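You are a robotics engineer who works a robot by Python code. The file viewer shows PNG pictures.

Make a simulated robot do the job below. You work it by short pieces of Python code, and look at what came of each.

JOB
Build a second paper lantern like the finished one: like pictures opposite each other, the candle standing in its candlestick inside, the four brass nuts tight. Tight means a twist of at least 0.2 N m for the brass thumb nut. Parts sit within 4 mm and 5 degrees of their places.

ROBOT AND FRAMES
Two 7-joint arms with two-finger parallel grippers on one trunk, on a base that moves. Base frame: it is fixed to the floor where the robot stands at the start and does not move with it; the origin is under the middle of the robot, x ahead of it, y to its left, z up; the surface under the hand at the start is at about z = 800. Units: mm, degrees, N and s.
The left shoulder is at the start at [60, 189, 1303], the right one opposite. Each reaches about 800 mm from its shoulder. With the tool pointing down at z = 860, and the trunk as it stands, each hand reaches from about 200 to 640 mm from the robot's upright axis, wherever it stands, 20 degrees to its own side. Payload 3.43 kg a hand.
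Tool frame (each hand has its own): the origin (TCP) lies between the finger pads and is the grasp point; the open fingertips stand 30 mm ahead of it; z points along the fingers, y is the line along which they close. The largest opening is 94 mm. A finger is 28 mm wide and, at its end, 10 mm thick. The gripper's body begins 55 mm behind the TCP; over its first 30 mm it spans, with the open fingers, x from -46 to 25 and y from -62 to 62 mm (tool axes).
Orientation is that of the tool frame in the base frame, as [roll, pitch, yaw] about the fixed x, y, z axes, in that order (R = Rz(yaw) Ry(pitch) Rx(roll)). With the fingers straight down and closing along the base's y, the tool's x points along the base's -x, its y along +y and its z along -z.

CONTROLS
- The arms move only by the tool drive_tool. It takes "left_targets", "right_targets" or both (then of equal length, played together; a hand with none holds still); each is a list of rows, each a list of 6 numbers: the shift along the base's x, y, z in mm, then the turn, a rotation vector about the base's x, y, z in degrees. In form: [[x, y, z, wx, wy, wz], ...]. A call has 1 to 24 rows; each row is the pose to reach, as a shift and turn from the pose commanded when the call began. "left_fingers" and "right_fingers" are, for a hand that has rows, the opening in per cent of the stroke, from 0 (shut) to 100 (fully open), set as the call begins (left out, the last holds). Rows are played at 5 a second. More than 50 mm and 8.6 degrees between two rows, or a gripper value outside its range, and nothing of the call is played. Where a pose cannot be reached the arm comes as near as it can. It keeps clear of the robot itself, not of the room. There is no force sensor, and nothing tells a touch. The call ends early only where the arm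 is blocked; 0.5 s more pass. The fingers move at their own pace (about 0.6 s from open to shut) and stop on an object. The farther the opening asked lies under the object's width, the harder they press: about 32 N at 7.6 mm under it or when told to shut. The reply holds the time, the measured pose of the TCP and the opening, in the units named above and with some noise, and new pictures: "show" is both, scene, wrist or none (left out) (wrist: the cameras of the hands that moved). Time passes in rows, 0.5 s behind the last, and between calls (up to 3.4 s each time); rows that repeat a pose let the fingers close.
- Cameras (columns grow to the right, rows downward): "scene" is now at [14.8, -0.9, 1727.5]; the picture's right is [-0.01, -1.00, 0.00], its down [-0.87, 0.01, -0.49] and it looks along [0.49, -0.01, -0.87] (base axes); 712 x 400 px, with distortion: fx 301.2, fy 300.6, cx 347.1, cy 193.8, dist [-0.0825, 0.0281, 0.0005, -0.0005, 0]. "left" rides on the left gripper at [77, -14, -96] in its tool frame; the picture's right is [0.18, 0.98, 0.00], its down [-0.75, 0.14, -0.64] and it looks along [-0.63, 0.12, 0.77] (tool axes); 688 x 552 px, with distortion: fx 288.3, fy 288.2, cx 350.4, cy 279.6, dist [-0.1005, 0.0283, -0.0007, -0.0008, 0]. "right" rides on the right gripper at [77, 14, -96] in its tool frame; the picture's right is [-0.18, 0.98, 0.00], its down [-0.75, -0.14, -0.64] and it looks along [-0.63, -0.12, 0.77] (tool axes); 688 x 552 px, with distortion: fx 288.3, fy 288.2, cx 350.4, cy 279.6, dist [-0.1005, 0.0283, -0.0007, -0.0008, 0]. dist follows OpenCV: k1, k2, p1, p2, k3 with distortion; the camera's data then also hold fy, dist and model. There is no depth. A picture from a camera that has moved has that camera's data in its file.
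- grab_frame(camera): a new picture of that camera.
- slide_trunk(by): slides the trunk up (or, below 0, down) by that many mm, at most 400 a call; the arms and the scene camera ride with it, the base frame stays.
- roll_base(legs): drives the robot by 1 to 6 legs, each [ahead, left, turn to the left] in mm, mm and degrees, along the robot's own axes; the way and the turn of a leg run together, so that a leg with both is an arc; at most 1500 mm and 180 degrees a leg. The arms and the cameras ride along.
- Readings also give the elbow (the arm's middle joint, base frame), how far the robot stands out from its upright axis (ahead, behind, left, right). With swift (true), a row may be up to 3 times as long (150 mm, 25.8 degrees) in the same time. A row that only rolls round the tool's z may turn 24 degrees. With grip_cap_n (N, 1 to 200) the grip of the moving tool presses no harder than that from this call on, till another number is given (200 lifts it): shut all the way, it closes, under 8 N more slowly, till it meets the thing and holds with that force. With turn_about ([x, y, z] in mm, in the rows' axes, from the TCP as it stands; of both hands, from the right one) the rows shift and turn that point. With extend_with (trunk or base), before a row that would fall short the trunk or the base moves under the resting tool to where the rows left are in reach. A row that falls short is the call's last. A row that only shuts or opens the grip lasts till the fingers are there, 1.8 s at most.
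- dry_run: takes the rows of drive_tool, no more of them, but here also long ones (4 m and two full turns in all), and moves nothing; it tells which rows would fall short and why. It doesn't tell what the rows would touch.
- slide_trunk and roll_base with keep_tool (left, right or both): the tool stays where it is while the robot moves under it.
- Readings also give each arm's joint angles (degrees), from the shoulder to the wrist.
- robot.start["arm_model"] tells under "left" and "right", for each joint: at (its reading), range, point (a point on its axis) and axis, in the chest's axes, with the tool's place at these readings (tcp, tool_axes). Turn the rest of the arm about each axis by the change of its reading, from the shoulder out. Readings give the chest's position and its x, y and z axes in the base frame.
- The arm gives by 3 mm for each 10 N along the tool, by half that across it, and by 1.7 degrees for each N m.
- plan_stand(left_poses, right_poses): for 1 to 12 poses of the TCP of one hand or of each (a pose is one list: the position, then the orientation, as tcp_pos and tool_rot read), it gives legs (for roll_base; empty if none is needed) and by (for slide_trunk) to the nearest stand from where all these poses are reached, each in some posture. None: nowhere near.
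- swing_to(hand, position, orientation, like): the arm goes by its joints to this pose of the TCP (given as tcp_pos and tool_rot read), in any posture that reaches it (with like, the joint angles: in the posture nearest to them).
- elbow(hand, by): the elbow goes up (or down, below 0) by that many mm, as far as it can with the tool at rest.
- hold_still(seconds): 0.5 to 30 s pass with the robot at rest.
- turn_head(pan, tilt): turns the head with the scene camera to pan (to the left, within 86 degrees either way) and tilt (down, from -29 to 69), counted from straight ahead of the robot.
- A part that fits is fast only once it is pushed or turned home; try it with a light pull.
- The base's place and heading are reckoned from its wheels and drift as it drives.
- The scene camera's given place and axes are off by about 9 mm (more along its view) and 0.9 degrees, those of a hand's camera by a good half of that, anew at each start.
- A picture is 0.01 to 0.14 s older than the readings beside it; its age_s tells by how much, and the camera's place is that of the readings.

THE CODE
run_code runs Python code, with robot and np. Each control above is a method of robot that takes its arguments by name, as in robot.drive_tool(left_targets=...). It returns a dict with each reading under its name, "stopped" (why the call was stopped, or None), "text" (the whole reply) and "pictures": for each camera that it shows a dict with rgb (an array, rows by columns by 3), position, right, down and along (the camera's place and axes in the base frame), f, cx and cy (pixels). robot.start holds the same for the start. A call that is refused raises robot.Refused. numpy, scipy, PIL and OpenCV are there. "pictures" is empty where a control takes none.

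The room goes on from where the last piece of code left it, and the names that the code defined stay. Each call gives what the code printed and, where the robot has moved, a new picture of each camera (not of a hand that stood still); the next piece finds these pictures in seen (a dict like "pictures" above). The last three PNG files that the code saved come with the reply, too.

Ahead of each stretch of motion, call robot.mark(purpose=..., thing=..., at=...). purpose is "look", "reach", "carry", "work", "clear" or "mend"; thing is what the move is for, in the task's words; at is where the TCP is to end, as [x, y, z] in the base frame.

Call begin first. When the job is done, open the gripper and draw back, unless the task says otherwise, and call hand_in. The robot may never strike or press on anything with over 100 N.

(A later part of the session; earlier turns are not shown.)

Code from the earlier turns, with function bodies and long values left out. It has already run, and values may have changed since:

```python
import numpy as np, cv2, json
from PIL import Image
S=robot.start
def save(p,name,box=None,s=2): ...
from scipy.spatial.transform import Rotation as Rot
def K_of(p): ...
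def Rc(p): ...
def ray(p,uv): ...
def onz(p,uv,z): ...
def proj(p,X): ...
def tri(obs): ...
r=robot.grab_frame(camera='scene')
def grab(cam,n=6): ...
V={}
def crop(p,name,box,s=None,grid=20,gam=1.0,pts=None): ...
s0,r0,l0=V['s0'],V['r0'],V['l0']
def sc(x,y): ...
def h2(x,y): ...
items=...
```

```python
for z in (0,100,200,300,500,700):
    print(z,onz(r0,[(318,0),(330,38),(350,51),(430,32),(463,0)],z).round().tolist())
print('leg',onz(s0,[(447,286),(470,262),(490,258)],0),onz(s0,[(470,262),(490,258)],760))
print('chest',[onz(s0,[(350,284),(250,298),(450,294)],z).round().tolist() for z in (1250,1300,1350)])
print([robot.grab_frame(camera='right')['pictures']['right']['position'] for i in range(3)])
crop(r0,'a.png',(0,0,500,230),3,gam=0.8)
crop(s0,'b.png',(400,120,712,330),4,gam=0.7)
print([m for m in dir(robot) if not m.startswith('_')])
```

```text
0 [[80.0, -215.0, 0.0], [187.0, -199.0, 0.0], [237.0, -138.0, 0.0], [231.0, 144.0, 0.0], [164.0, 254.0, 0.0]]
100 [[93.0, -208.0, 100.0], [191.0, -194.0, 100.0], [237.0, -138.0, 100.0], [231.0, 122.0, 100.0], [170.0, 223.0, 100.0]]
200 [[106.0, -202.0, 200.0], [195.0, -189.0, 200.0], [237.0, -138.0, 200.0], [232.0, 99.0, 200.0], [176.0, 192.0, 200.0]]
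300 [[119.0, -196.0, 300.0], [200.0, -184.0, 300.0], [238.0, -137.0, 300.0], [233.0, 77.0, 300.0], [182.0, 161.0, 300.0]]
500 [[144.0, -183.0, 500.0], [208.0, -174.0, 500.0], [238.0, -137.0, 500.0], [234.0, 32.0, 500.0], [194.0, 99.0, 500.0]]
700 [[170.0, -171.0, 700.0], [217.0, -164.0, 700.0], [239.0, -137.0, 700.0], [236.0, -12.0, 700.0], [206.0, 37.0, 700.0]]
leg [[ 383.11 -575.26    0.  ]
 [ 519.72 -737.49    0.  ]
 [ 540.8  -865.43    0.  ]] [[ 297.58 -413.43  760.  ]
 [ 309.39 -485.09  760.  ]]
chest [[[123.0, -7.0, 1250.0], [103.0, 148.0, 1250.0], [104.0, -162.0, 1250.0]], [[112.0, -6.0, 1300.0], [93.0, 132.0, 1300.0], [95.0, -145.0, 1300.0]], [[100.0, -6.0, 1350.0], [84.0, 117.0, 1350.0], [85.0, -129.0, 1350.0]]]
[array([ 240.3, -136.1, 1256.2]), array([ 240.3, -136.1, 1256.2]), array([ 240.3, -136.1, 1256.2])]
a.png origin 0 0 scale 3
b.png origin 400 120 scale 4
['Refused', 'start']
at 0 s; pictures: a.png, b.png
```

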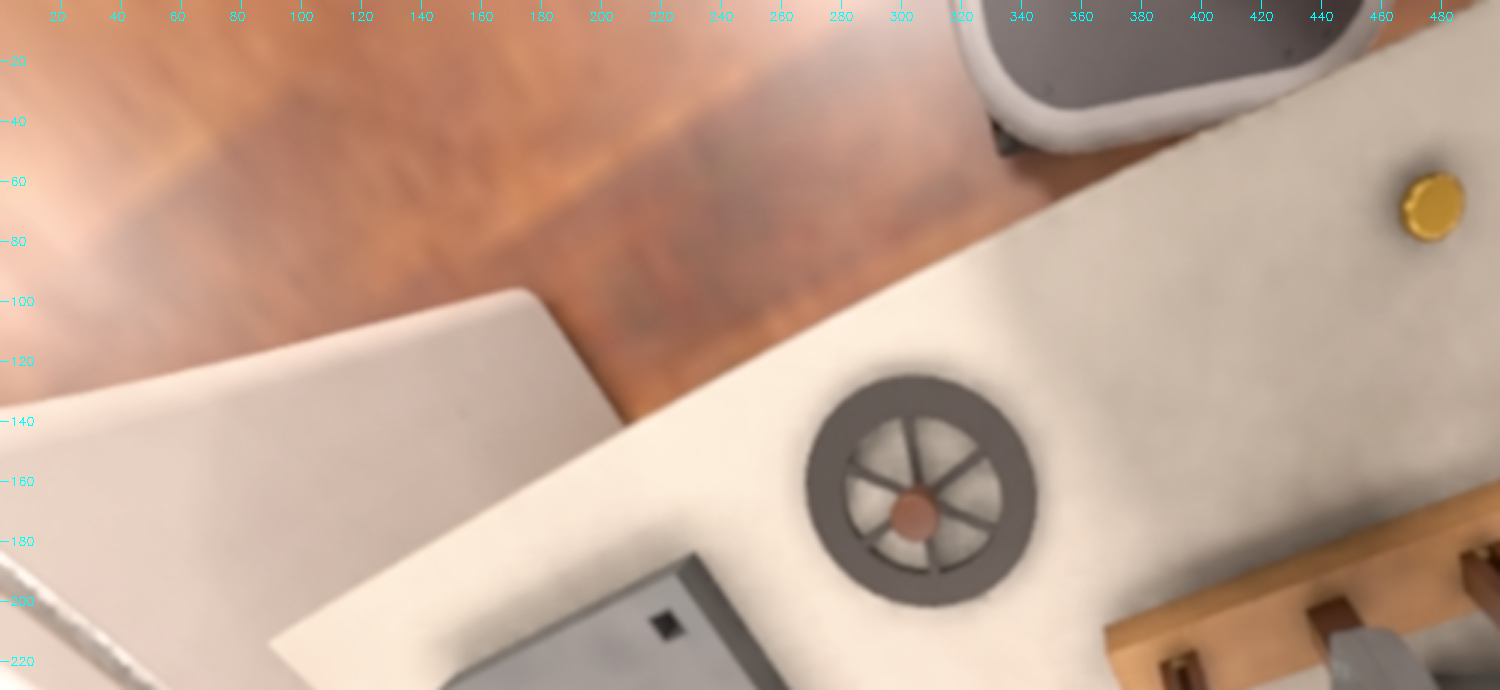

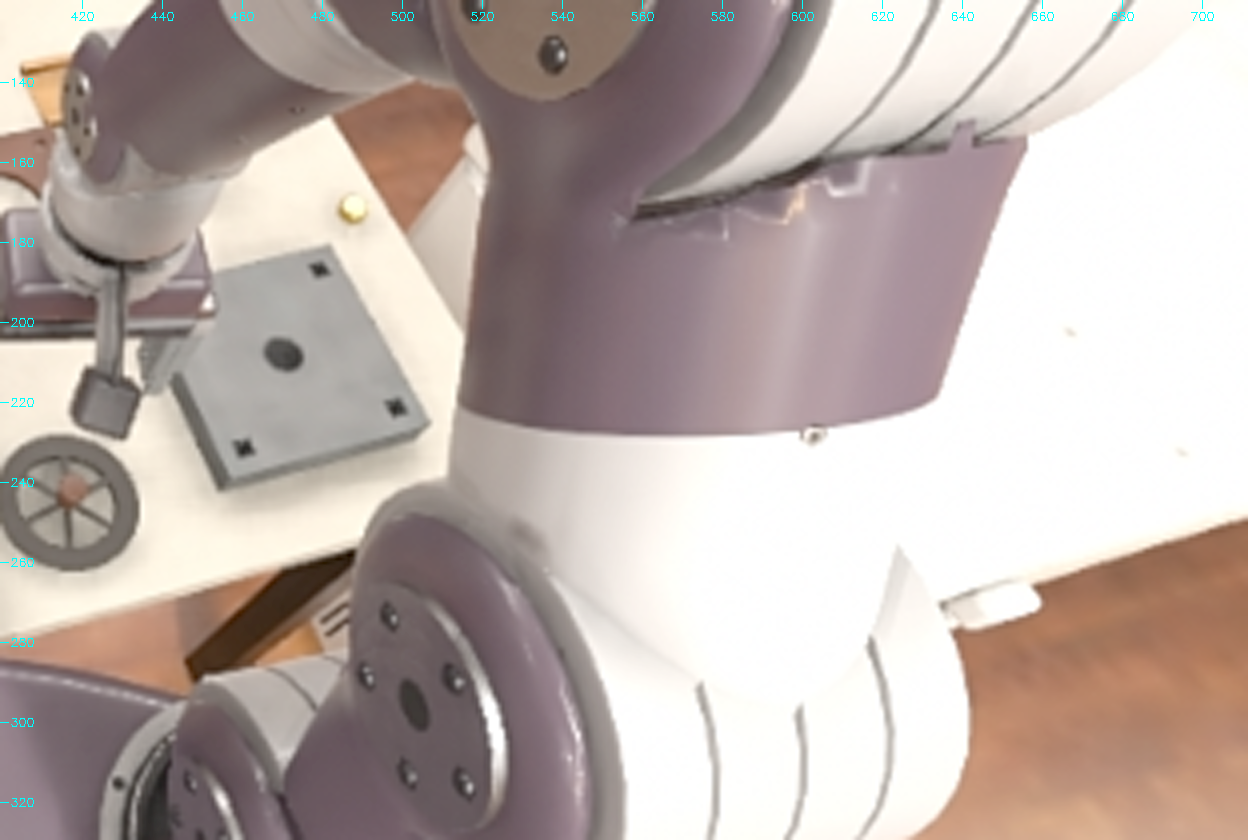

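```python
from scipy.optimize import least_squares
def corr(p,d):
    q=dict(p);R=Rc(p)
    q['position']=np.array(p['position'])+R@d[:3]
    R2=R@Rot.from_rotvec(np.radians(d[3:6])).as_matrix()
    q['right'],q['down'],q['along']=R2.T
    return q
def cp(ox,oy,s): return lambda x,y:(ox+x/s-.5,oy+y/s-.5)
sa=cp(190,90,6); sb=cp(340,100,6); ra=cp(130,170,4); rb=cp(420,120,3); rc=cp(0,0,3); la=cp(0,80,4); lb=cp(360,100,4)
O={
'nutA':{'s0':sc(642,772),'r0':rc(1434,206)},
'nutB':{'s0':sb(315,152),'r0':ra(959,778)},
'lidknob':{'s0':sb(469,855),'r0':rc(913,517)},
'sock1':{'s0':sb(726,792),'r0':ra(369,154)},
'sock2':{'s0':sb(955,732),'r0':ra(117,276)},
'basehole':{'s0':sb(786,651),'r0':ra(341,345)},
'basec2':{'s0':sb(1005,755),'r0':ra(50,257)},
'stud4':{'s0':sb(272,412),'r0':ra(1184,736)},
'stud2':{'s0':sa(814,552),'r0':rb(562,551),'l0':la(586,552)},
'stud1':{'s0':sa(625,593),'l0':la(1153,516)},
'stud3':{'s0':sb(95,457),'l0':la(80,586)},
'ph_fl':{'s0':sb(211,374),'r0':ra(1071,568),'l0':la(708,719)},
'ph_fr':{'s0':sb(421,333),'r0':ra(834,631),'l0':la(436,727)},
'ph_nl':{'r0':ra(993,376),'l0':la(566,430)},
'modelknob':{'s0':sa(688,201),'r0':rb(560,892)},
'p1tr':{'s0':sa(467,661),'l0':lb(221,403)},
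'p1tl':{'s0':sa(191,722),'l0':lb(808,386)},
'p3tl':{'s0':sa(185,484),'l0':None},
'p4tr':{'s0':sa(126,501),'l0':lb(714,826)},
'rack_nr':{'s0':sa(569,862),'l0':lb(96,97),'r0':rb(492,114)},
'prack_nl':{'s0':sa(657,918),'r0':rb(414,58)},
'prack_fl':{'s0':sa(634,817),'l0':la(1415,219)},
'prack_nr':{'s0':sb(295,735),'r0':ra(953,157)},
'tray':{'s0':sb(391,218),'r0':ra(877,728),'l0':la(524,876)},
'railend':{'s0':sa(219,425),'l0':None},
}
O={k:{a:b for a,b in o.items() if b is not None} for k,o in O.items()}
O={k:o for k,o in O.items() if len(o)>1}
Z={'rack_nr':800,'prack_nl':800,'prack_nr':800,'ph_fl':806,'ph_fr':806,'ph_nl':806}
names=list(O)
X0=np.array([tri([(V[v],uv) for v,uv in O[k].items()])[0] for k in names])
def res(x,show=False):
    C={v:corr(V[v],x[6*i:6*i+6]) for i,v in enumerate(['s0','r0','l0'])}
    X=x[18:].reshape(-1,3);r=[]
    for k,P in zip(names,X):
        e=[(proj(C[v],P)-uv)/(0.5 if v=='s0' else .7) for v,uv in O[k].items()]
        r+=list(np.concatenate(e))
        if k in Z: r.append((P[2]-Z[k])/2)
        if show: print(k,P,np.concatenate(e).round(1))
    D=dict(zip(names,X))
    for a,b in [('sock1','sock2'),('sock1','basehole'),('sock1','basec2'),('stud1','stud2'),('stud3','stud2'),('stud4','stud2'),('p1tr','p1tl'),('p1tr','p4tr'),('nutA','nutB')]: r.append((D[a][2]-D[b][2])/.5)
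    r+=list(x[:6]/[6,6,9,.6,.6,.6])+list(x[6:12]/[3,3,4,.35,.35,.35])+list(x[12:18]/[3,3,4,.35,.35,.35])
    return np.array(r)
so=least_squares(res,np.r_[np.zeros(18),X0.ravel()],loss='soft_l1');res(so.x,True);print(so.x[:18].reshape(3,6))
C0={v:corr(V[v],so.x[6*i:6*i+6]) for i,v in enumerate(['s0','r0','l0'])}
```

```text
nutA [277.01  22.52 812.15] [-0.2  0.8 -0.1  0.3]
nutB [ 887.84 -198.99  812.12] [0.4 0.6 0.4 0.7]
lidknob [ 370.75 -231.06  817.53] [0.3 0.1 0.2 0. ]
sock1 [ 397.29 -373.24  832.57] [-0.  0. -0.  0.]
sock2 [ 429.19 -511.67  832.57] [-0.1  0.1 -0.1  0.1]
basehole [ 482.15 -427.05  832.58] [0.4 0.5 0.4 0.2]
basec2 [ 414.47 -536.68  832.57] [-0.1  0.  -0.   0. ]
stud4 [ 475.74 -104.4  1086.69] [ 0.2 -0.   0.1  0. ]
stud2 [ 436.93   53.32 1086.7 ] [-0.7  0.4 -0.2  0.1 -0.1  0. ]
stud1 [ 418.68  131.4  1086.73] [0.5 0.  0.1 0. ]
stud3 [ 455.46  -25.37 1086.68] [-0.2 -1.1 -0.  -0.2]
ph_fl [ 705.46 -113.51  806.06] [-0.2 -0.2 -0.1 -0.6 -0.1  0.3]
ph_fr [ 735.21 -252.67  805.78] [-0.   0.1  0.1 -0.2 -0.2  0.3]
ph_nl [ 567.33 -141.91  807.22] [-0.5 -0.4  0.3  0.2]
modelknob [ 622.12  113.65 1108.6 ] [-0.1  0.1 -0.   0.1]
p1tr [440.09 223.46 994.4 ] [-0.2 -0.1 -0.1 -0.1]
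p1tl [409.68 349.79 994.37] [0.5 0.1 0.2 0.1]
p4tr [536.97 409.64 994.43] [-0.4  0.1 -0.3 -0.1]
rack_nr [420.91 208.6  799.21] [ 0.3 -0.5 -0.1 -0.   0.3 -0.2]
prack_nl [385.71 157.35 799.91] [ 0.  -0.2  0.  -0.1]
prack_fl [436.87 170.11 821.21] [-0.  0. -0.  0.]
prack_nr [ 455.29 -145.04  800.07] [-0.2 -1.2 -0.2 -0.6]
tray [ 841.31 -246.73  798.39] [-0.3 -0.3 -0.1  0.1 -0.  -0.3]
[[-3.16 -5.42 -5.48  0.96  0.    0.49]
 [ 0.15 -2.81  2.13  0.58  0.4  -0.6 ]
 [-1.1   0.6  -1.2  -0.36 -0.38  0.03]]
at 0 s; pictures: none, as the robot has not moved
```

```python
s,r,l=C0['s0'],C0['r0'],C0['l0']
th=np.radians(13.3);Rt=np.array([[np.cos(th),np.sin(th),0],[-np.sin(th),np.cos(th),0],[0,0,1]])
def T(X): return (np.array(X)@Rt.T).round(1).tolist()
print('table r',T(onz(r,[rc(268,645),rc(1490,0),ra(541,841),ra(1280,727)],800)))
print('table l',T(onz(l,[la(220,1001),lb(812,862),lb(1312,62),lb(40,897)],800)))
print('table s',T(onz(s,[sb(855,295),sb(0,180),sb(660,52),sb(370,1075),sb(890,942)],800)))
D=dict(zip(names,so.x[18:].reshape(-1,3)))
for k in D: print(k,T(D[k]))
print('socks s',T(onz(s,[sb(726,792),sb(955,732),sb(840,523)],832)),'r',T(onz(r,[ra(369,154),ra(117,276),ra(561,410)],832)))
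print('nutC',T(onz(s,sb(889,432),812)))
print('cstick',T(onz(r,ra(574,612),800)),[ (z,T(onz(r,ra(555,690),z))) for z in (850,860,870,880)])
print('candle',[(z,T(onz(r,ra(491,793),z))) for z in (860,880,900,920)],[(z,T(onz(r,ra(520,685),z))) for z in (800,820)])
print('panels',T(onz(l,[lb(221,403),lb(808,386),lb(932,384),lb(176,853),lb(714,826),lb(1120,808)],994.4)))
print('railrack',T(onz(l,[lb(85,658),lb(85,828)],800)),T(onz(l,[lb(85,700),lb(85,828)],820)))
for z in (840,850,860): print(z,'rails l',T(onz(l,[lb(112,757),lb(646,739),lb(110,856),lb(690,838)],z)),'s',T(onz(s,[sa(219,425),sa(268,418)],z)))
print('modelnuts',T(onz(s,[sa(588,110),sa(861,135),sa(810,352)],1090)))
crop(r0,'a.png',(235,300,355,390),10,grid=10,gam=.8)
crop(l0,'b.png',(0,210,150,340),8,grid=10,gam=.8)
crop(l0,'c.png',(230,160,390,345),6,grid=10,gam=.8)
```

```text
table r [[213.7, -713.1, 800.0], [215.6, -5.8, 800.0], [791.5, -713.7, 800.0], [865.0, -191.9, 800.0]]
table l [[860.5, -705.2, 800.0], [858.4, 522.9, 800.0], [457.0, 525.5, 800.0], [860.1, 82.8, 800.0]]
table s [[619.7, -714.7, 800.0], [860.4, -183.3, 800.0], [863.6, -683.3, 800.0], [212.3, -222.0, 800.0], [205.7, -521.0, 800.0]]
nutA [274.8, -41.8, 812.1]
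nutB [818.3, -397.9, 812.1]
lidknob [307.7, -310.2, 817.5]
sock1 [300.8, -454.6, 832.6]
sock2 [300.0, -596.7, 832.6]
basehole [371.0, -526.5, 832.6]
basec2 [279.9, -617.6, 832.6]
stud4 [439.0, -211.0, 1086.7]
stud2 [437.5, -48.6, 1086.7]
stud1 [437.7, 31.6, 1086.7]
stud3 [437.4, -129.5, 1086.7]
ph_fl [660.4, -272.8, 806.1]
ph_fr [657.4, -415.0, 805.8]
ph_nl [519.5, -268.6, 807.2]
modelknob [631.6, -32.5, 1108.6]
p1tr [479.7, 116.2, 994.4]
p1tl [479.2, 246.2, 994.4]
p4tr [616.8, 275.1, 994.4]
rack_nr [457.6, 106.2, 799.2]
prack_nl [411.6, 64.4, 799.9]
prack_fl [464.3, 65.0, 821.2]
prack_nr [409.7, -245.9, 800.1]
tray [762.0, -433.7, 798.4]
socks s [[301.0, -454.9, 832.0], [300.4, -597.3, 832.0], [442.9, -597.7, 832.0]] r [[300.9, -455.0, 832.0], [300.0, -597.0, 832.0], [442.2, -454.8, 832.0]]
nutC [506.0, -673.8, 812.0]
cstick [590.0, -551.8, 800.0] [(850, [597.8, -557.5, 850.0]), (860, [588.0, -548.3, 860.0]), (870, [578.1, -539.1, 870.0]), (880, [568.3, -529.9, 880.0])]
candle [(860, [657.0, -641.6, 860.0]), (880, [633.8, -618.5, 880.0]), (900, [610.6, -595.3, 900.0]), (920, [587.4, -572.2, 920.0])] [(800, [634.4, -621.3, 800.0]), (820, [615.3, -602.2, 820.0])]
panels [[479.7, 116.3, 994.4], [479.0, 246.0, 994.4], [479.1, 274.8, 994.4], [618.8, 115.7, 994.4], [616.9, 275.4, 994.4], [617.4, 404.8, 994.4]]
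railrack [[694.9, 105.0, 800.0], [806.6, 106.8, 800.0]] [[703.5, 103.7, 820.0], [786.1, 105.0, 820.0]]
840 rails l [[720.7, 114.5, 840.0], [722.2, 359.6, 840.0], [785.6, 115.7, 840.0], [789.9, 405.6, 840.0]] s [[785.9, 272.9, 840.0], [783.3, 242.3, 840.0]]
850 rails l [[711.6, 113.3, 850.0], [713.1, 352.0, 850.0], [774.8, 114.4, 850.0], [779.0, 396.8, 850.0]] s [[777.3, 269.9, 850.0], [774.7, 239.5, 850.0]]
860 rails l [[702.5, 112.1, 860.0], [703.9, 344.4, 860.0], [764.0, 113.2, 860.0], [768.1, 388.0, 860.0]] s [[768.7, 266.8, 860.0], [766.1, 236.8, 860.0]]
modelnuts [[725.4, 4.4, 1090.0], [672.0, -124.9, 1090.0], [542.6, -70.9, 1090.0]]
a.png origin 235 300 scale 10
b.png origin 0 210 scale 8
c.png origin 230 160 scale 6
at 0 s; pictures: a.png, b.png, c.png
```

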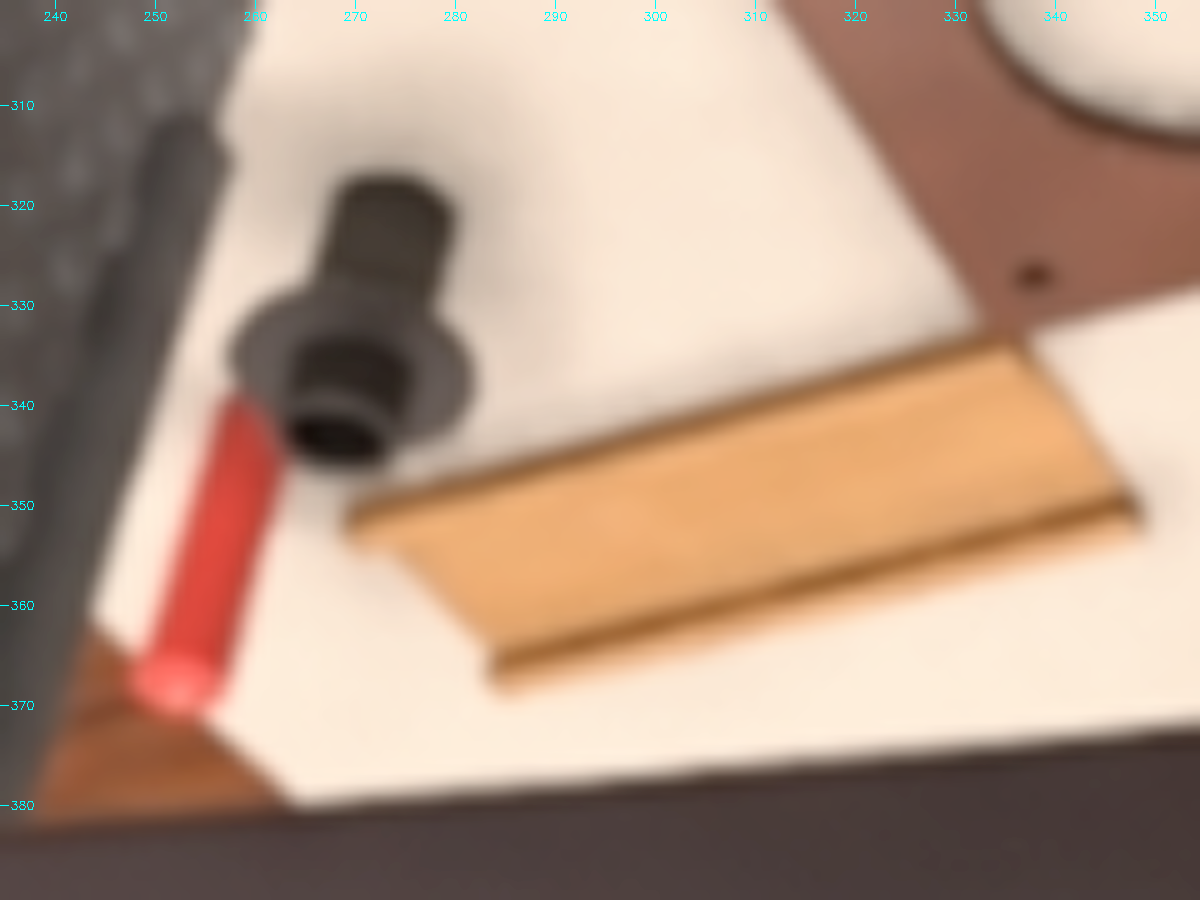

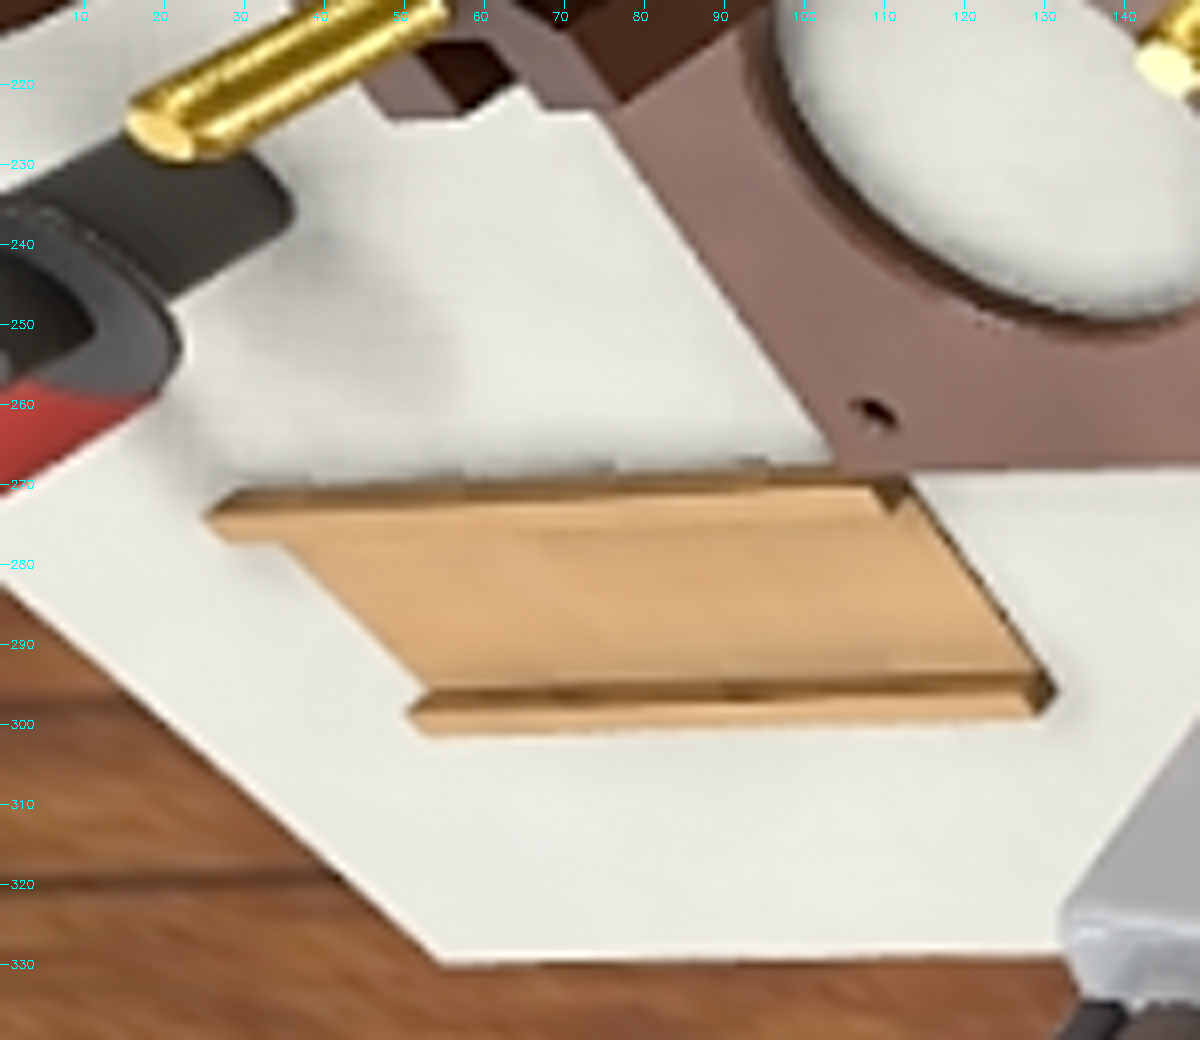

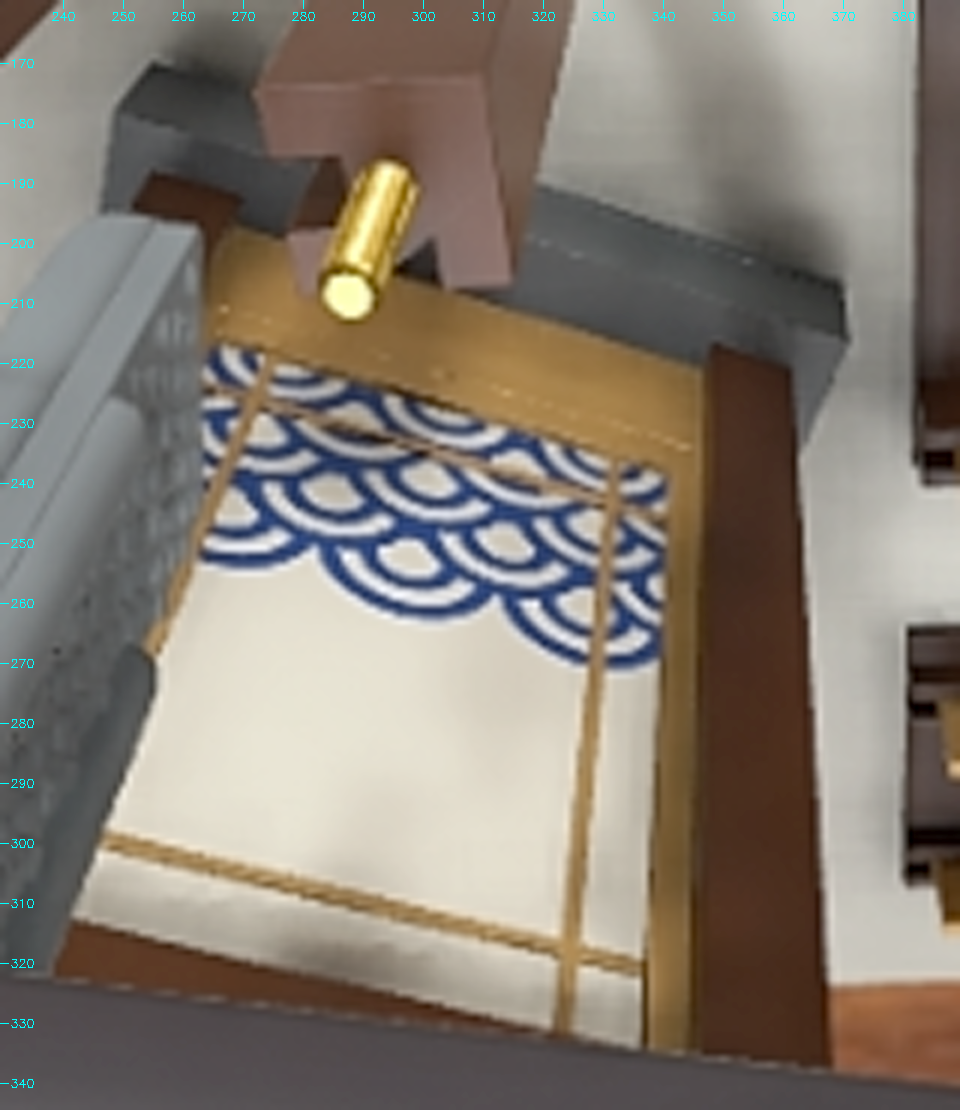

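```python
AM=S['arm_model']
def fk(hand,q):
    m=AM[hand];R=np.eye(3);t=np.zeros(3);pts=[]
    for i in range(7):
        a=np.array(m['axis'][i],float);a/=np.linalg.norm(a);p=np.array(m['point'][i],float)
        pts.append(R@p+t)
        Ri=Rot.from_rotvec(a*np.radians(q[i]-m['at'][i])).as_matrix()
        t=R@(p-Ri@p)+t;R=R@Ri
    return R@np.array(m['tcp'])+t, R@np.array(m['tool_axes']).T, np.array(pts)
def Rz(a): return Rot.from_euler('z',a,degrees=True).as_matrix()
def Rv(v): return Rot.from_rotvec(np.radians(np.array(v,float))).as_matrix()
def rv(R): return np.degrees(Rot.from_matrix(R).as_rotvec())
RD=np.diag([-1.,1,-1])
def down(yaw): return Rz(yaw)@RD      # yaw = direction in which the hand camera looks
def ik(hand,P,R,stand,q0=None):
    u,v,h,z=stand
    Pc=Rz(-h)@(np.array(P,float)-[u,v,z]);Rr=Rz(-h)@R
    m=AM[hand];lo,hi=np.array(m['range']).T
    best=None
    sh=np.array(m['point'][1]);a=np.degrees(np.arctan2(Pc[1]-sh[1],Pc[0]-sh[0]));sg=1 if hand=='left' else -1
    yw=np.degrees(np.arctan2(-Rr[1,0],-Rr[0,0]));w=(yw-a+180)%360-180
    starts=[q0] if q0 is not None else [[sg*a,40,20,80,0,40,sg*w],[sg*a,80,0,50,0,50,sg*w]]
    for q in starts:
        q=np.clip(q,lo+1,hi-1)
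        def f(x):
            p,r,_=fk(hand,x);return np.r_[p-Pc,5*rv(r@Rr.T),0.002*(x-q)]
        s_=least_squares(f,q,bounds=(lo,hi),max_nfev=60)
        e=np.linalg.norm(s_.fun[:6])
        if best is None or e<best[0]: best=(e,s_.x)
    return round(best[0],1),best[1].round(0)
print('freezer corner',T(onz(r,rc(525,287),0)),'leg',T(onz(s,(447,286),0)))
tests={'cstick':([590,-552,875],-45),'candle':([630,-617,890],-45),'hole':([371,-526,890],-45),'nutB':([818,-398,832],0),'nutC':([506,-674,832],-45),
'post1':([438,31,1040],90),'post4':([438,-211,1040],90),'sockFR':([442,-597,1090],-90),'sockNL':([300,-455,1050],-90),
'panelhi':([371,-597,1290],0),'panelhi2':([442,-526,1290],-90),'p1':([482,181,1005],90),'p2':([482,340,1005],90),'p3':([620,181,1005],90),'p4':([620,340,1005],90),'lid':([305,-310,850],-90),'nutA':([275,-42,832],90)}
for st in [(63,-310,-45),(63,-230,-45)]:
    print(st)
    for k,(P,y) in tests.items():
        print(' ',k,[(z,ik('left',P,down(y),st+(z,))[0]) for z in (1190,1300,1410)])
for st in [(63,170,-45),(63,170,-55)]:
    print(st,[[(z,ik('left',P,down(90),st+(z,))[0]) for z in (1150,1200,1250)] for P in ([789,340,858],[789,180,858],[724,340,858])])
```

```text
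freezer corner [32.7, -855.3, 0.0] leg [269.9, -651.5, 0.0]
(63, -310, -45)
  cstick [(1190, np.float64(0.0)), (1300, np.float64(0.0)), (1410, np.float64(0.0))]
  candle [(1190, np.float64(0.0)), (1300, np.float64(4.9)), (1410, np.float64(41.5))]
  hole [(1190, np.float64(0.0)), (1300, np.float64(0.0)), (1410, np.float64(0.0))]
  nutB [(1190, np.float64(32.0)), (1300, np.float64(57.6)), (1410, np.float64(103.7))]
  nutC [(1190, np.float64(0.0)), (1300, np.float64(0.0)), (1410, np.float64(46.9))]
  post1 [(1190, np.float64(0.0)), (1300, np.float64(0.0)), (1410, np.float64(0.0))]
  post4 [(1190, np.float64(0.0)), (1300, np.float64(0.0)), (1410, np.float64(0.0))]
  sockFR [(1190, np.float64(0.0)), (1300, np.float64(0.0)), (1410, np.float64(0.0))]
  sockNL [(1190, np.float64(0.0)), (1300, np.float64(0.0)), (1410, np.float64(0.0))]
  panelhi [(1190, np.float64(87.2)), (1300, np.float64(23.3)), (1410, np.float64(0.0))]
  panelhi2 [(1190, np.float64(83.2)), (1300, np.float64(15.7)), (1410, np.float64(0.0))]
  p1 [(1190, np.float64(0.0)), (1300, np.float64(0.0)), (1410, np.float64(0.0))]
  p2 [(1190, np.float64(44.1)), (1300, np.float64(31.0)), (1410, np.float64(40.2))]
  p3 [(1190, np.float64(13.0)), (1300, np.float64(0.0)), (1410, np.float64(0.0))]
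  p4 [(1190, np.float64(84.8)), (1300, np.float64(77.7)), (1410, np.float64(92.8))]
  lid [(1190, np.float64(0.0)), (1300, np.float64(0.0)), (1410, np.float64(0.0))]
  nutA [(1190, np.float64(0.0)), (1300, np.float64(0.0)), (1410, np.float64(0.0))]
(63, -230, -45)
  cstick [(1190, np.float64(0.0)), (1300, np.float64(0.0)), (1410, np.float64(36.4))]
  candle [(1190, np.float64(37.8)), (1300, np.float64(49.3)), (1410, np.float64(86.4))]
  hole [(1190, np.float64(0.0)), (1300, np.float64(0.0)), (1410, np.float64(0.0))]
  nutB [(1190, np.float64(52.7)), (1300, np.float64(79.7)), (1410, np.float64(124.8))]
  nutC [(1190, np.float64(26.3)), (1300, np.float64(51.4)), (1410, np.float64(97.8))]
  post1 [(1190, np.float64(0.0)), (1300, np.float64(0.0)), (1410, np.float64(0.0))]
  post4 [(1190, np.float64(0.0)), (1300, np.float64(0.0)), (1410, np.float64(0.0))]
  sockFR [(1190, np.float64(15.8)), (1300, np.float64(0.0)), (1410, np.float64(0.0))]
  sockNL [(1190, np.float64(0.0)), (1300, np.float64(0.0)), (1410, np.float64(0.0))]
  panelhi [(1190, np.float64(101.8)), (1300, np.float64(45.6)), (1410, np.float64(0.0))]
  panelhi2 [(1190, np.float64(93.4)), (1300, np.float64(33.3)), (1410, np.float64(0.0))]
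  p1 [(1190, np.float64(0.0)), (1300, np.float64(0.0)), (1410, np.float64(0.0))]
  p2 [(1190, np.float64(4.7)), (1300, np.float64(0.0)), (1410, np.float64(0.0))]
  p3 [(1190, np.float64(0.0)), (1300, np.float64(0.0)), (1410, np.float64(0.0))]
  p4 [(1190, np.float64(45.8)), (1300, np.float64(32.9)), (1410, np.float64(42.5))]
  lid [(1190, np.float64(0.0)), (1300, np.float64(0.0)), (1410, np.float64(0.0))]
  nutA [(1190, np.float64(0.0)), (1300, np.float64(0.0)), (1410, np.float64(0.0))]
(63, 170, -45) [[(1150, np.float64(0.0)), (1200, np.float64(0.0)), (1250, np.float64(0.0))], [(1150, np.float64(0.0)), (1200, np.float64(0.0)), (1250, np.float64(0.3))], [(1150, np.float64(0.0)), (1200, np.float64(0.0)), (1250, np.float64(0.0))]]
(63, 170, -55) [[(1150, np.float64(0.0)), (1200, np.float64(0.0)), (1250, np.float64(0.0))], [(1150, np.float64(0.0)), (1200, np.float64(0.0)), (1250, np.float64(0.0))], [(1150, np.float64(0.0)), (1200, np.float64(0.0)), (1250, np.float64(0.0))]]
at 0 s; pictures: none, as the robot has not moved
```

```python
from scipy.spatial.transform import Slerp
ST={k:v for k,v in S.items() if k not in('pictures','arm_model','text')}
LOG=[]
def rpy(e): return Rot.from_euler('xyz',e,degrees=True).as_matrix()
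DR=np.zeros(3)   # drift of the odometry frame: table = Rz(DR[2]) @ Rt @ base + DR[:2]
def b2t(P,R=None):
    M=Rz(DR[2])@Rt;p=M@np.array(P,float)+[DR[0],DR[1],0]
    return p if R is None else (p,M@R)
def pose(hand): return b2t(ST[hand+'_tcp_pos'],rpy(ST[hand+'_tool_rot']))
def t2b(P): return (Rz(DR[2])@Rt).T@(np.array(P,float)-[DR[0],DR[1],0])
def yawof(R): return np.degrees(np.arctan2(-R[1,0],-R[0,0]))
def upd(r,tag=''):
    ST.update({k:v for k,v in r.items() if k not in('pictures','text')});LOG.append((tag,dict(ST)))
    if r.get('stopped'): print('STOPPED:',r['stopped'],'\n',r['text'])
def rep(hand='left'):
    p,R=pose(hand);print(hand,'t=%.1f'%ST['time_s'],'pos',p,'yaw %.2f'%yawof(R),'zaxis',np.degrees(R[:2,2]),'w',ST[hand+'_width'],'q',ST[hand+'_joint angles'],'chest z',ST['chest position'][2])
def mark(purpose,thing,at): robot.mark(purpose=purpose,thing=thing,at=[float(round(a,1)) for a in t2b(at)])
def path(p0,R0,wps,step=40,astep=7.5,blend=40,n=None,ease=True):
    # wps: (pos,R) or (pos,R,rotvec of this leg); returns poses, corners rounded
    P=[np.array(p0,float)]+[np.array(w[0],float) for w in wps];Rs=[R0]+[w[1] for w in wps]
    W=[np.array(w[2],float) if len(w)>2 else rv(Rs[i+1]@Rs[i].T) for i,w in enumerate(wps)]
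    L=np.array([max(np.linalg.norm(P[i+1]-P[i])/step,np.linalg.norm(W[i])/astep,1e-6) for i in range(len(wps))]);c=np.r_[0,np.cumsum(L)]
    def lin(s_):
        i=min(max(np.searchsorted(c,s_)-1,0),len(L)-1);f=(s_-c[i])/L[i];return P[i]+f*(P[i+1]-P[i]),Rv(W[i]*f)@Rs[i]
    def at(s_):
        p,R=lin(s_)
        for j in range(1,len(L)):
            b=min(blend/step,L[j-1]/2,L[j]/2)
            if b>0 and abs(s_-c[j])<b:
                t=(s_-c[j]+b)/(2*b);p=(1-t)**2*lin(c[j]-b)[0]+2*t*(1-t)*P[j]+t*t*lin(c[j]+b)[0]
        return p,R
    tot=c[-1]
    if n is None: n=int(np.ceil(tot+(1.5 if ease and tot>1.2 else 0)))
    w=np.ones(n)
    if ease and n>=3: w[0]=.55;w[-1]=.35
    if ease and n>=5: w[-2]=.75
    return [at(x) for x in np.cumsum(w)/w.sum()*tot]
def rows(p0,R0,poses):
    M=(Rz(DR[2])@Rt).T;out=[]
    for p,R in poses:
        w=rv(R@R0.T)
        if out and np.linalg.norm(w)>90 and np.dot(M@w,out[-1][3:])<0: w=w*(1-360/np.linalg.norm(w))
        out.append([float(round(x,3)) for x in np.r_[M@(p-p0),M@w]])
    return out
CMD={}
def go(hand,wps,fingers=None,rel=False,hold=0,pre=0,dry=False,kw={},quiet=False,**k):
    p0,R0=CMD[hand] if rel else pose(hand)
    ps=[(p0,R0)]*pre+(path(p0,R0,wps,**k) if wps else []);ps=ps+[ps[-1] if ps else (p0,R0)]*hold
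    if dry:
        print(robot.dry_run(**{hand+'_targets':rows(p0,R0,ps[:24])})['text'],len(ps));return
    while ps:
        a={hand+'_targets':rows(p0,R0,ps[:24])}
        if fingers is not None: a[hand+'_fingers']=float(fingers)
        r_=robot.drive_tool(**a,**kw);upd(r_,hand);p0,R0=ps[:24][-1];CMD[hand]=(p0,R0);ps=ps[24:]
        if r_.get('stopped'): break
    if not quiet:
        rep(hand);p,R=pose(hand);print('   off cmd',p-p0,rv(R@R0.T))
    return r_
def tcam(p):
    q=dict(p);M=Rz(DR[2])@Rt;q['position']=b2t(p['position'])
    for k in('right','down','along'): q[k]=M@np.array(p[k])
    return q
def snap(name,cam='left',n=4):
    p=grab(cam,n);p.pop('all');q=tcam(p);q['cam']=cam;q['DR']=DR.copy();q['ST']=dict(ST)
    if cam!='scene': q['tcp']=pose(cam)
    V[name]=q;return q
for k,c_ in (('s0','scene'),('r0','right'),('l0','left')):
    V[k]=tcam(V[k]);V[k].update(cam=c_,DR=DR.copy(),ST=dict(ST))
    if c_!='scene': V[k]['tcp']=pose(c_)
CAL={'scene':so.x[:6].copy(),'right':so.x[6:12].copy(),'left':so.x[12:18].copy()}
def C(name): return corr(V[name],CAL[V[name]['cam']])
pl,Rl=pose('left');pr,Rr=pose('right')
pa=path(pr,Rr,[(b2t([150,-450,1215]),down(85-13.3))]);pb=path(pl,Rl,[(pl+[0,0,50],Rl)],n=len(pa))
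a=dict(left_targets=rows(pl,Rl,pb),right_targets=rows(pr,Rr,pa))
print(robot.dry_run(**a)['text'])
mark('reach','candlestick',pl+[0,0,50])
r_=robot.drive_tool(**a);upd(r_);print(r_['text']);rep('left');rep('right')
snap('s1','scene');snap('r1','right');snap('l1','left')
```

```text
every row is in reach
time_s: 3.9
left_tcp_pos: [421.8, 167.1, 1176.6]
left_tool_rot: [-179.9, -0.1, -180.0]
left_width: 93.9
left_joint angles: [-3.4, 16.6, 17.3, 106.6, 0.0, 39.6, 3.4]
left_elbow: [222.8, 179.8, 1568.6]
right_tcp_pos: [149.2, -450.7, 1215.6]
right_tool_rot: [-180.0, 0.2, -95.2]
right_width: 93.8
right_joint angles: [71.5, 0.9, 13.5, 125.9, 0.4, 39.7, -156.6]
right_elbow: [86.1, -260.7, 1608.9]
left joints allow a turn about the tool's z of: [170.0, -170.0]
right joints allow a turn about the tool's z of: [330.0, -10.0]
trunk travel left (down, up): [-875.0, 115.0]
robot x, y, heading: [-3.1, -2.4, 0.0]
stands out: [468.0, 230.0, 257.0, 553.0]
chest position: [0.4, -1.0, 1302.3]
chest axes: [[1.0, 0.0, -0.0007], [0.0, 1.0, 0.0006], [0.0007, -0.0006, 1.0]]
head pan, tilt: [-0.8, 60.3]
left t=3.9 pos [ 448.93   65.58 1176.6 ] yaw -13.30 zaxis [-0.12 -0.07] w 93.9 q [-3.4, 16.6, 17.3, 106.6, 0.0, 39.6, 3.4] chest z 1302.3
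right t=3.9 pos [  41.51 -472.94 1215.6 ] yaw 71.50 zaxis [0.06 0.19] w 93.8 q [71.5, 0.9, 13.5, 125.9, 0.4, 39.7, -156.6] chest z 1302.3
at 4 s; pictures: scene, right, left
```

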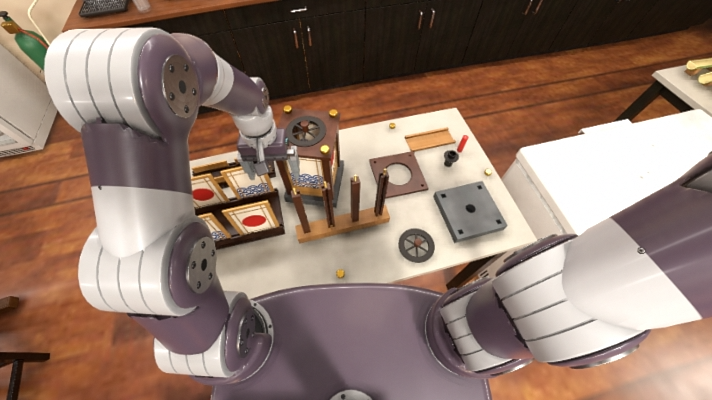

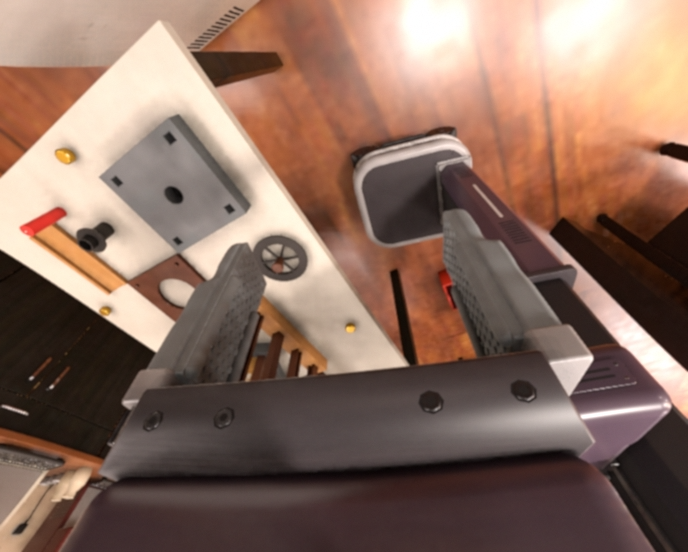

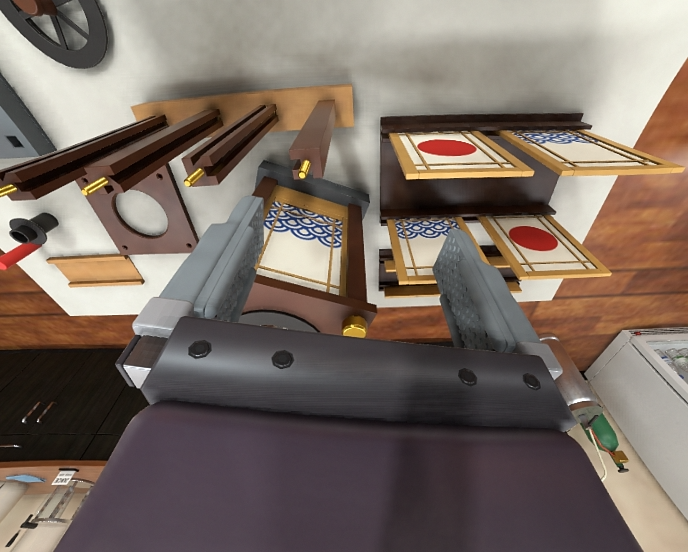

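```python
r1=C('r1');s1=C('s1')
crop(r1,'a.png',(330,100,688,500),3,gam=.6)
crop(s1,'b.png',(360,95,540,275),6,gam=.8,grid=10)
crop(C('l1'),'c.png',(0,190,200,330),7,gam=.8,grid=10)
print('floor',onz(r1,[(283,62),(394,271),(441,272),(455,305),(552,228),(563,218),(598,215),(661,147),(462,358)],0).round().tolist())
for z in (150,200,250): print(z,[t2b(x).round().tolist() for x in onz(r1,[(353,175),(385,246),(440,166),(470,160)],z)])
def ony(p,uv,y):
    d=ray(p,uv);o=p['position'];d=d@Rt;o=o@Rt
    return (o+d*((y-o[1])/d[:,1])[:,None]).round().tolist()
for y in(-50,-80,-110): print(y,ony(r1,[(441,180),(540,282),(577,270),(580,352),(620,345),(670,405),(600,465),(580,425)],y))
```

```text
a.png origin 330 100 scale 3
b.png origin 360 95 scale 6
c.png origin 0 190 scale 7
floor [[240.0, -646.0, 0.0], [270.0, 468.0, 0.0], [31.0, 604.0, 0.0], [30.0, 911.0, 0.0], [-597.0, 602.0, 0.0], [-657.0, 566.0, 0.0], [-835.0, 636.0, 0.0], [-1095.0, 389.0, 0.0], [133.0, 1516.0, 0.0]]
150 [[228.0, -132.0, 150.0], [168.0, 237.0, 150.0], [-119.0, -81.0, 150.0], [-239.0, -77.0, 150.0]]
200 [[224.0, -149.0, 200.0], [167.0, 204.0, 200.0], [-108.0, -100.0, 200.0], [-223.0, -96.0, 200.0]]
250 [[219.0, -166.0, 250.0], [165.0, 171.0, 250.0], [-98.0, -120.0, 250.0], [-207.0, -116.0, 250.0]]
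-50 [[-104.0, -50.0, 215.0], [-165.0, -50.0, 851.0], [-253.0, -50.0, 837.0], [-148.0, -50.0, 1031.0], [-214.0, -50.0, 1031.0], [-210.0, -50.0, 1135.0], [-81.0, -50.0, 1197.0], [-84.0, -50.0, 1145.0]]
-80 [[-90.0, -80.0, 284.0], [-147.0, -80.0, 880.0], [-229.0, -80.0, 867.0], [-130.0, -80.0, 1048.0], [-192.0, -80.0, 1049.0], [-189.0, -80.0, 1146.0], [-68.0, -80.0, 1204.0], [-71.0, -80.0, 1156.0]]
-110 [[-75.0, -110.0, 352.0], [-129.0, -110.0, 908.0], [-205.0, -110.0, 897.0], [-113.0, -110.0, 1066.0], [-171.0, -110.0, 1066.0], [-167.0, -110.0, 1157.0], [-54.0, -110.0, 1211.0], [-58.0, -110.0, 1166.0]]
at 4 s; pictures: a.png, b.png, c.png
```

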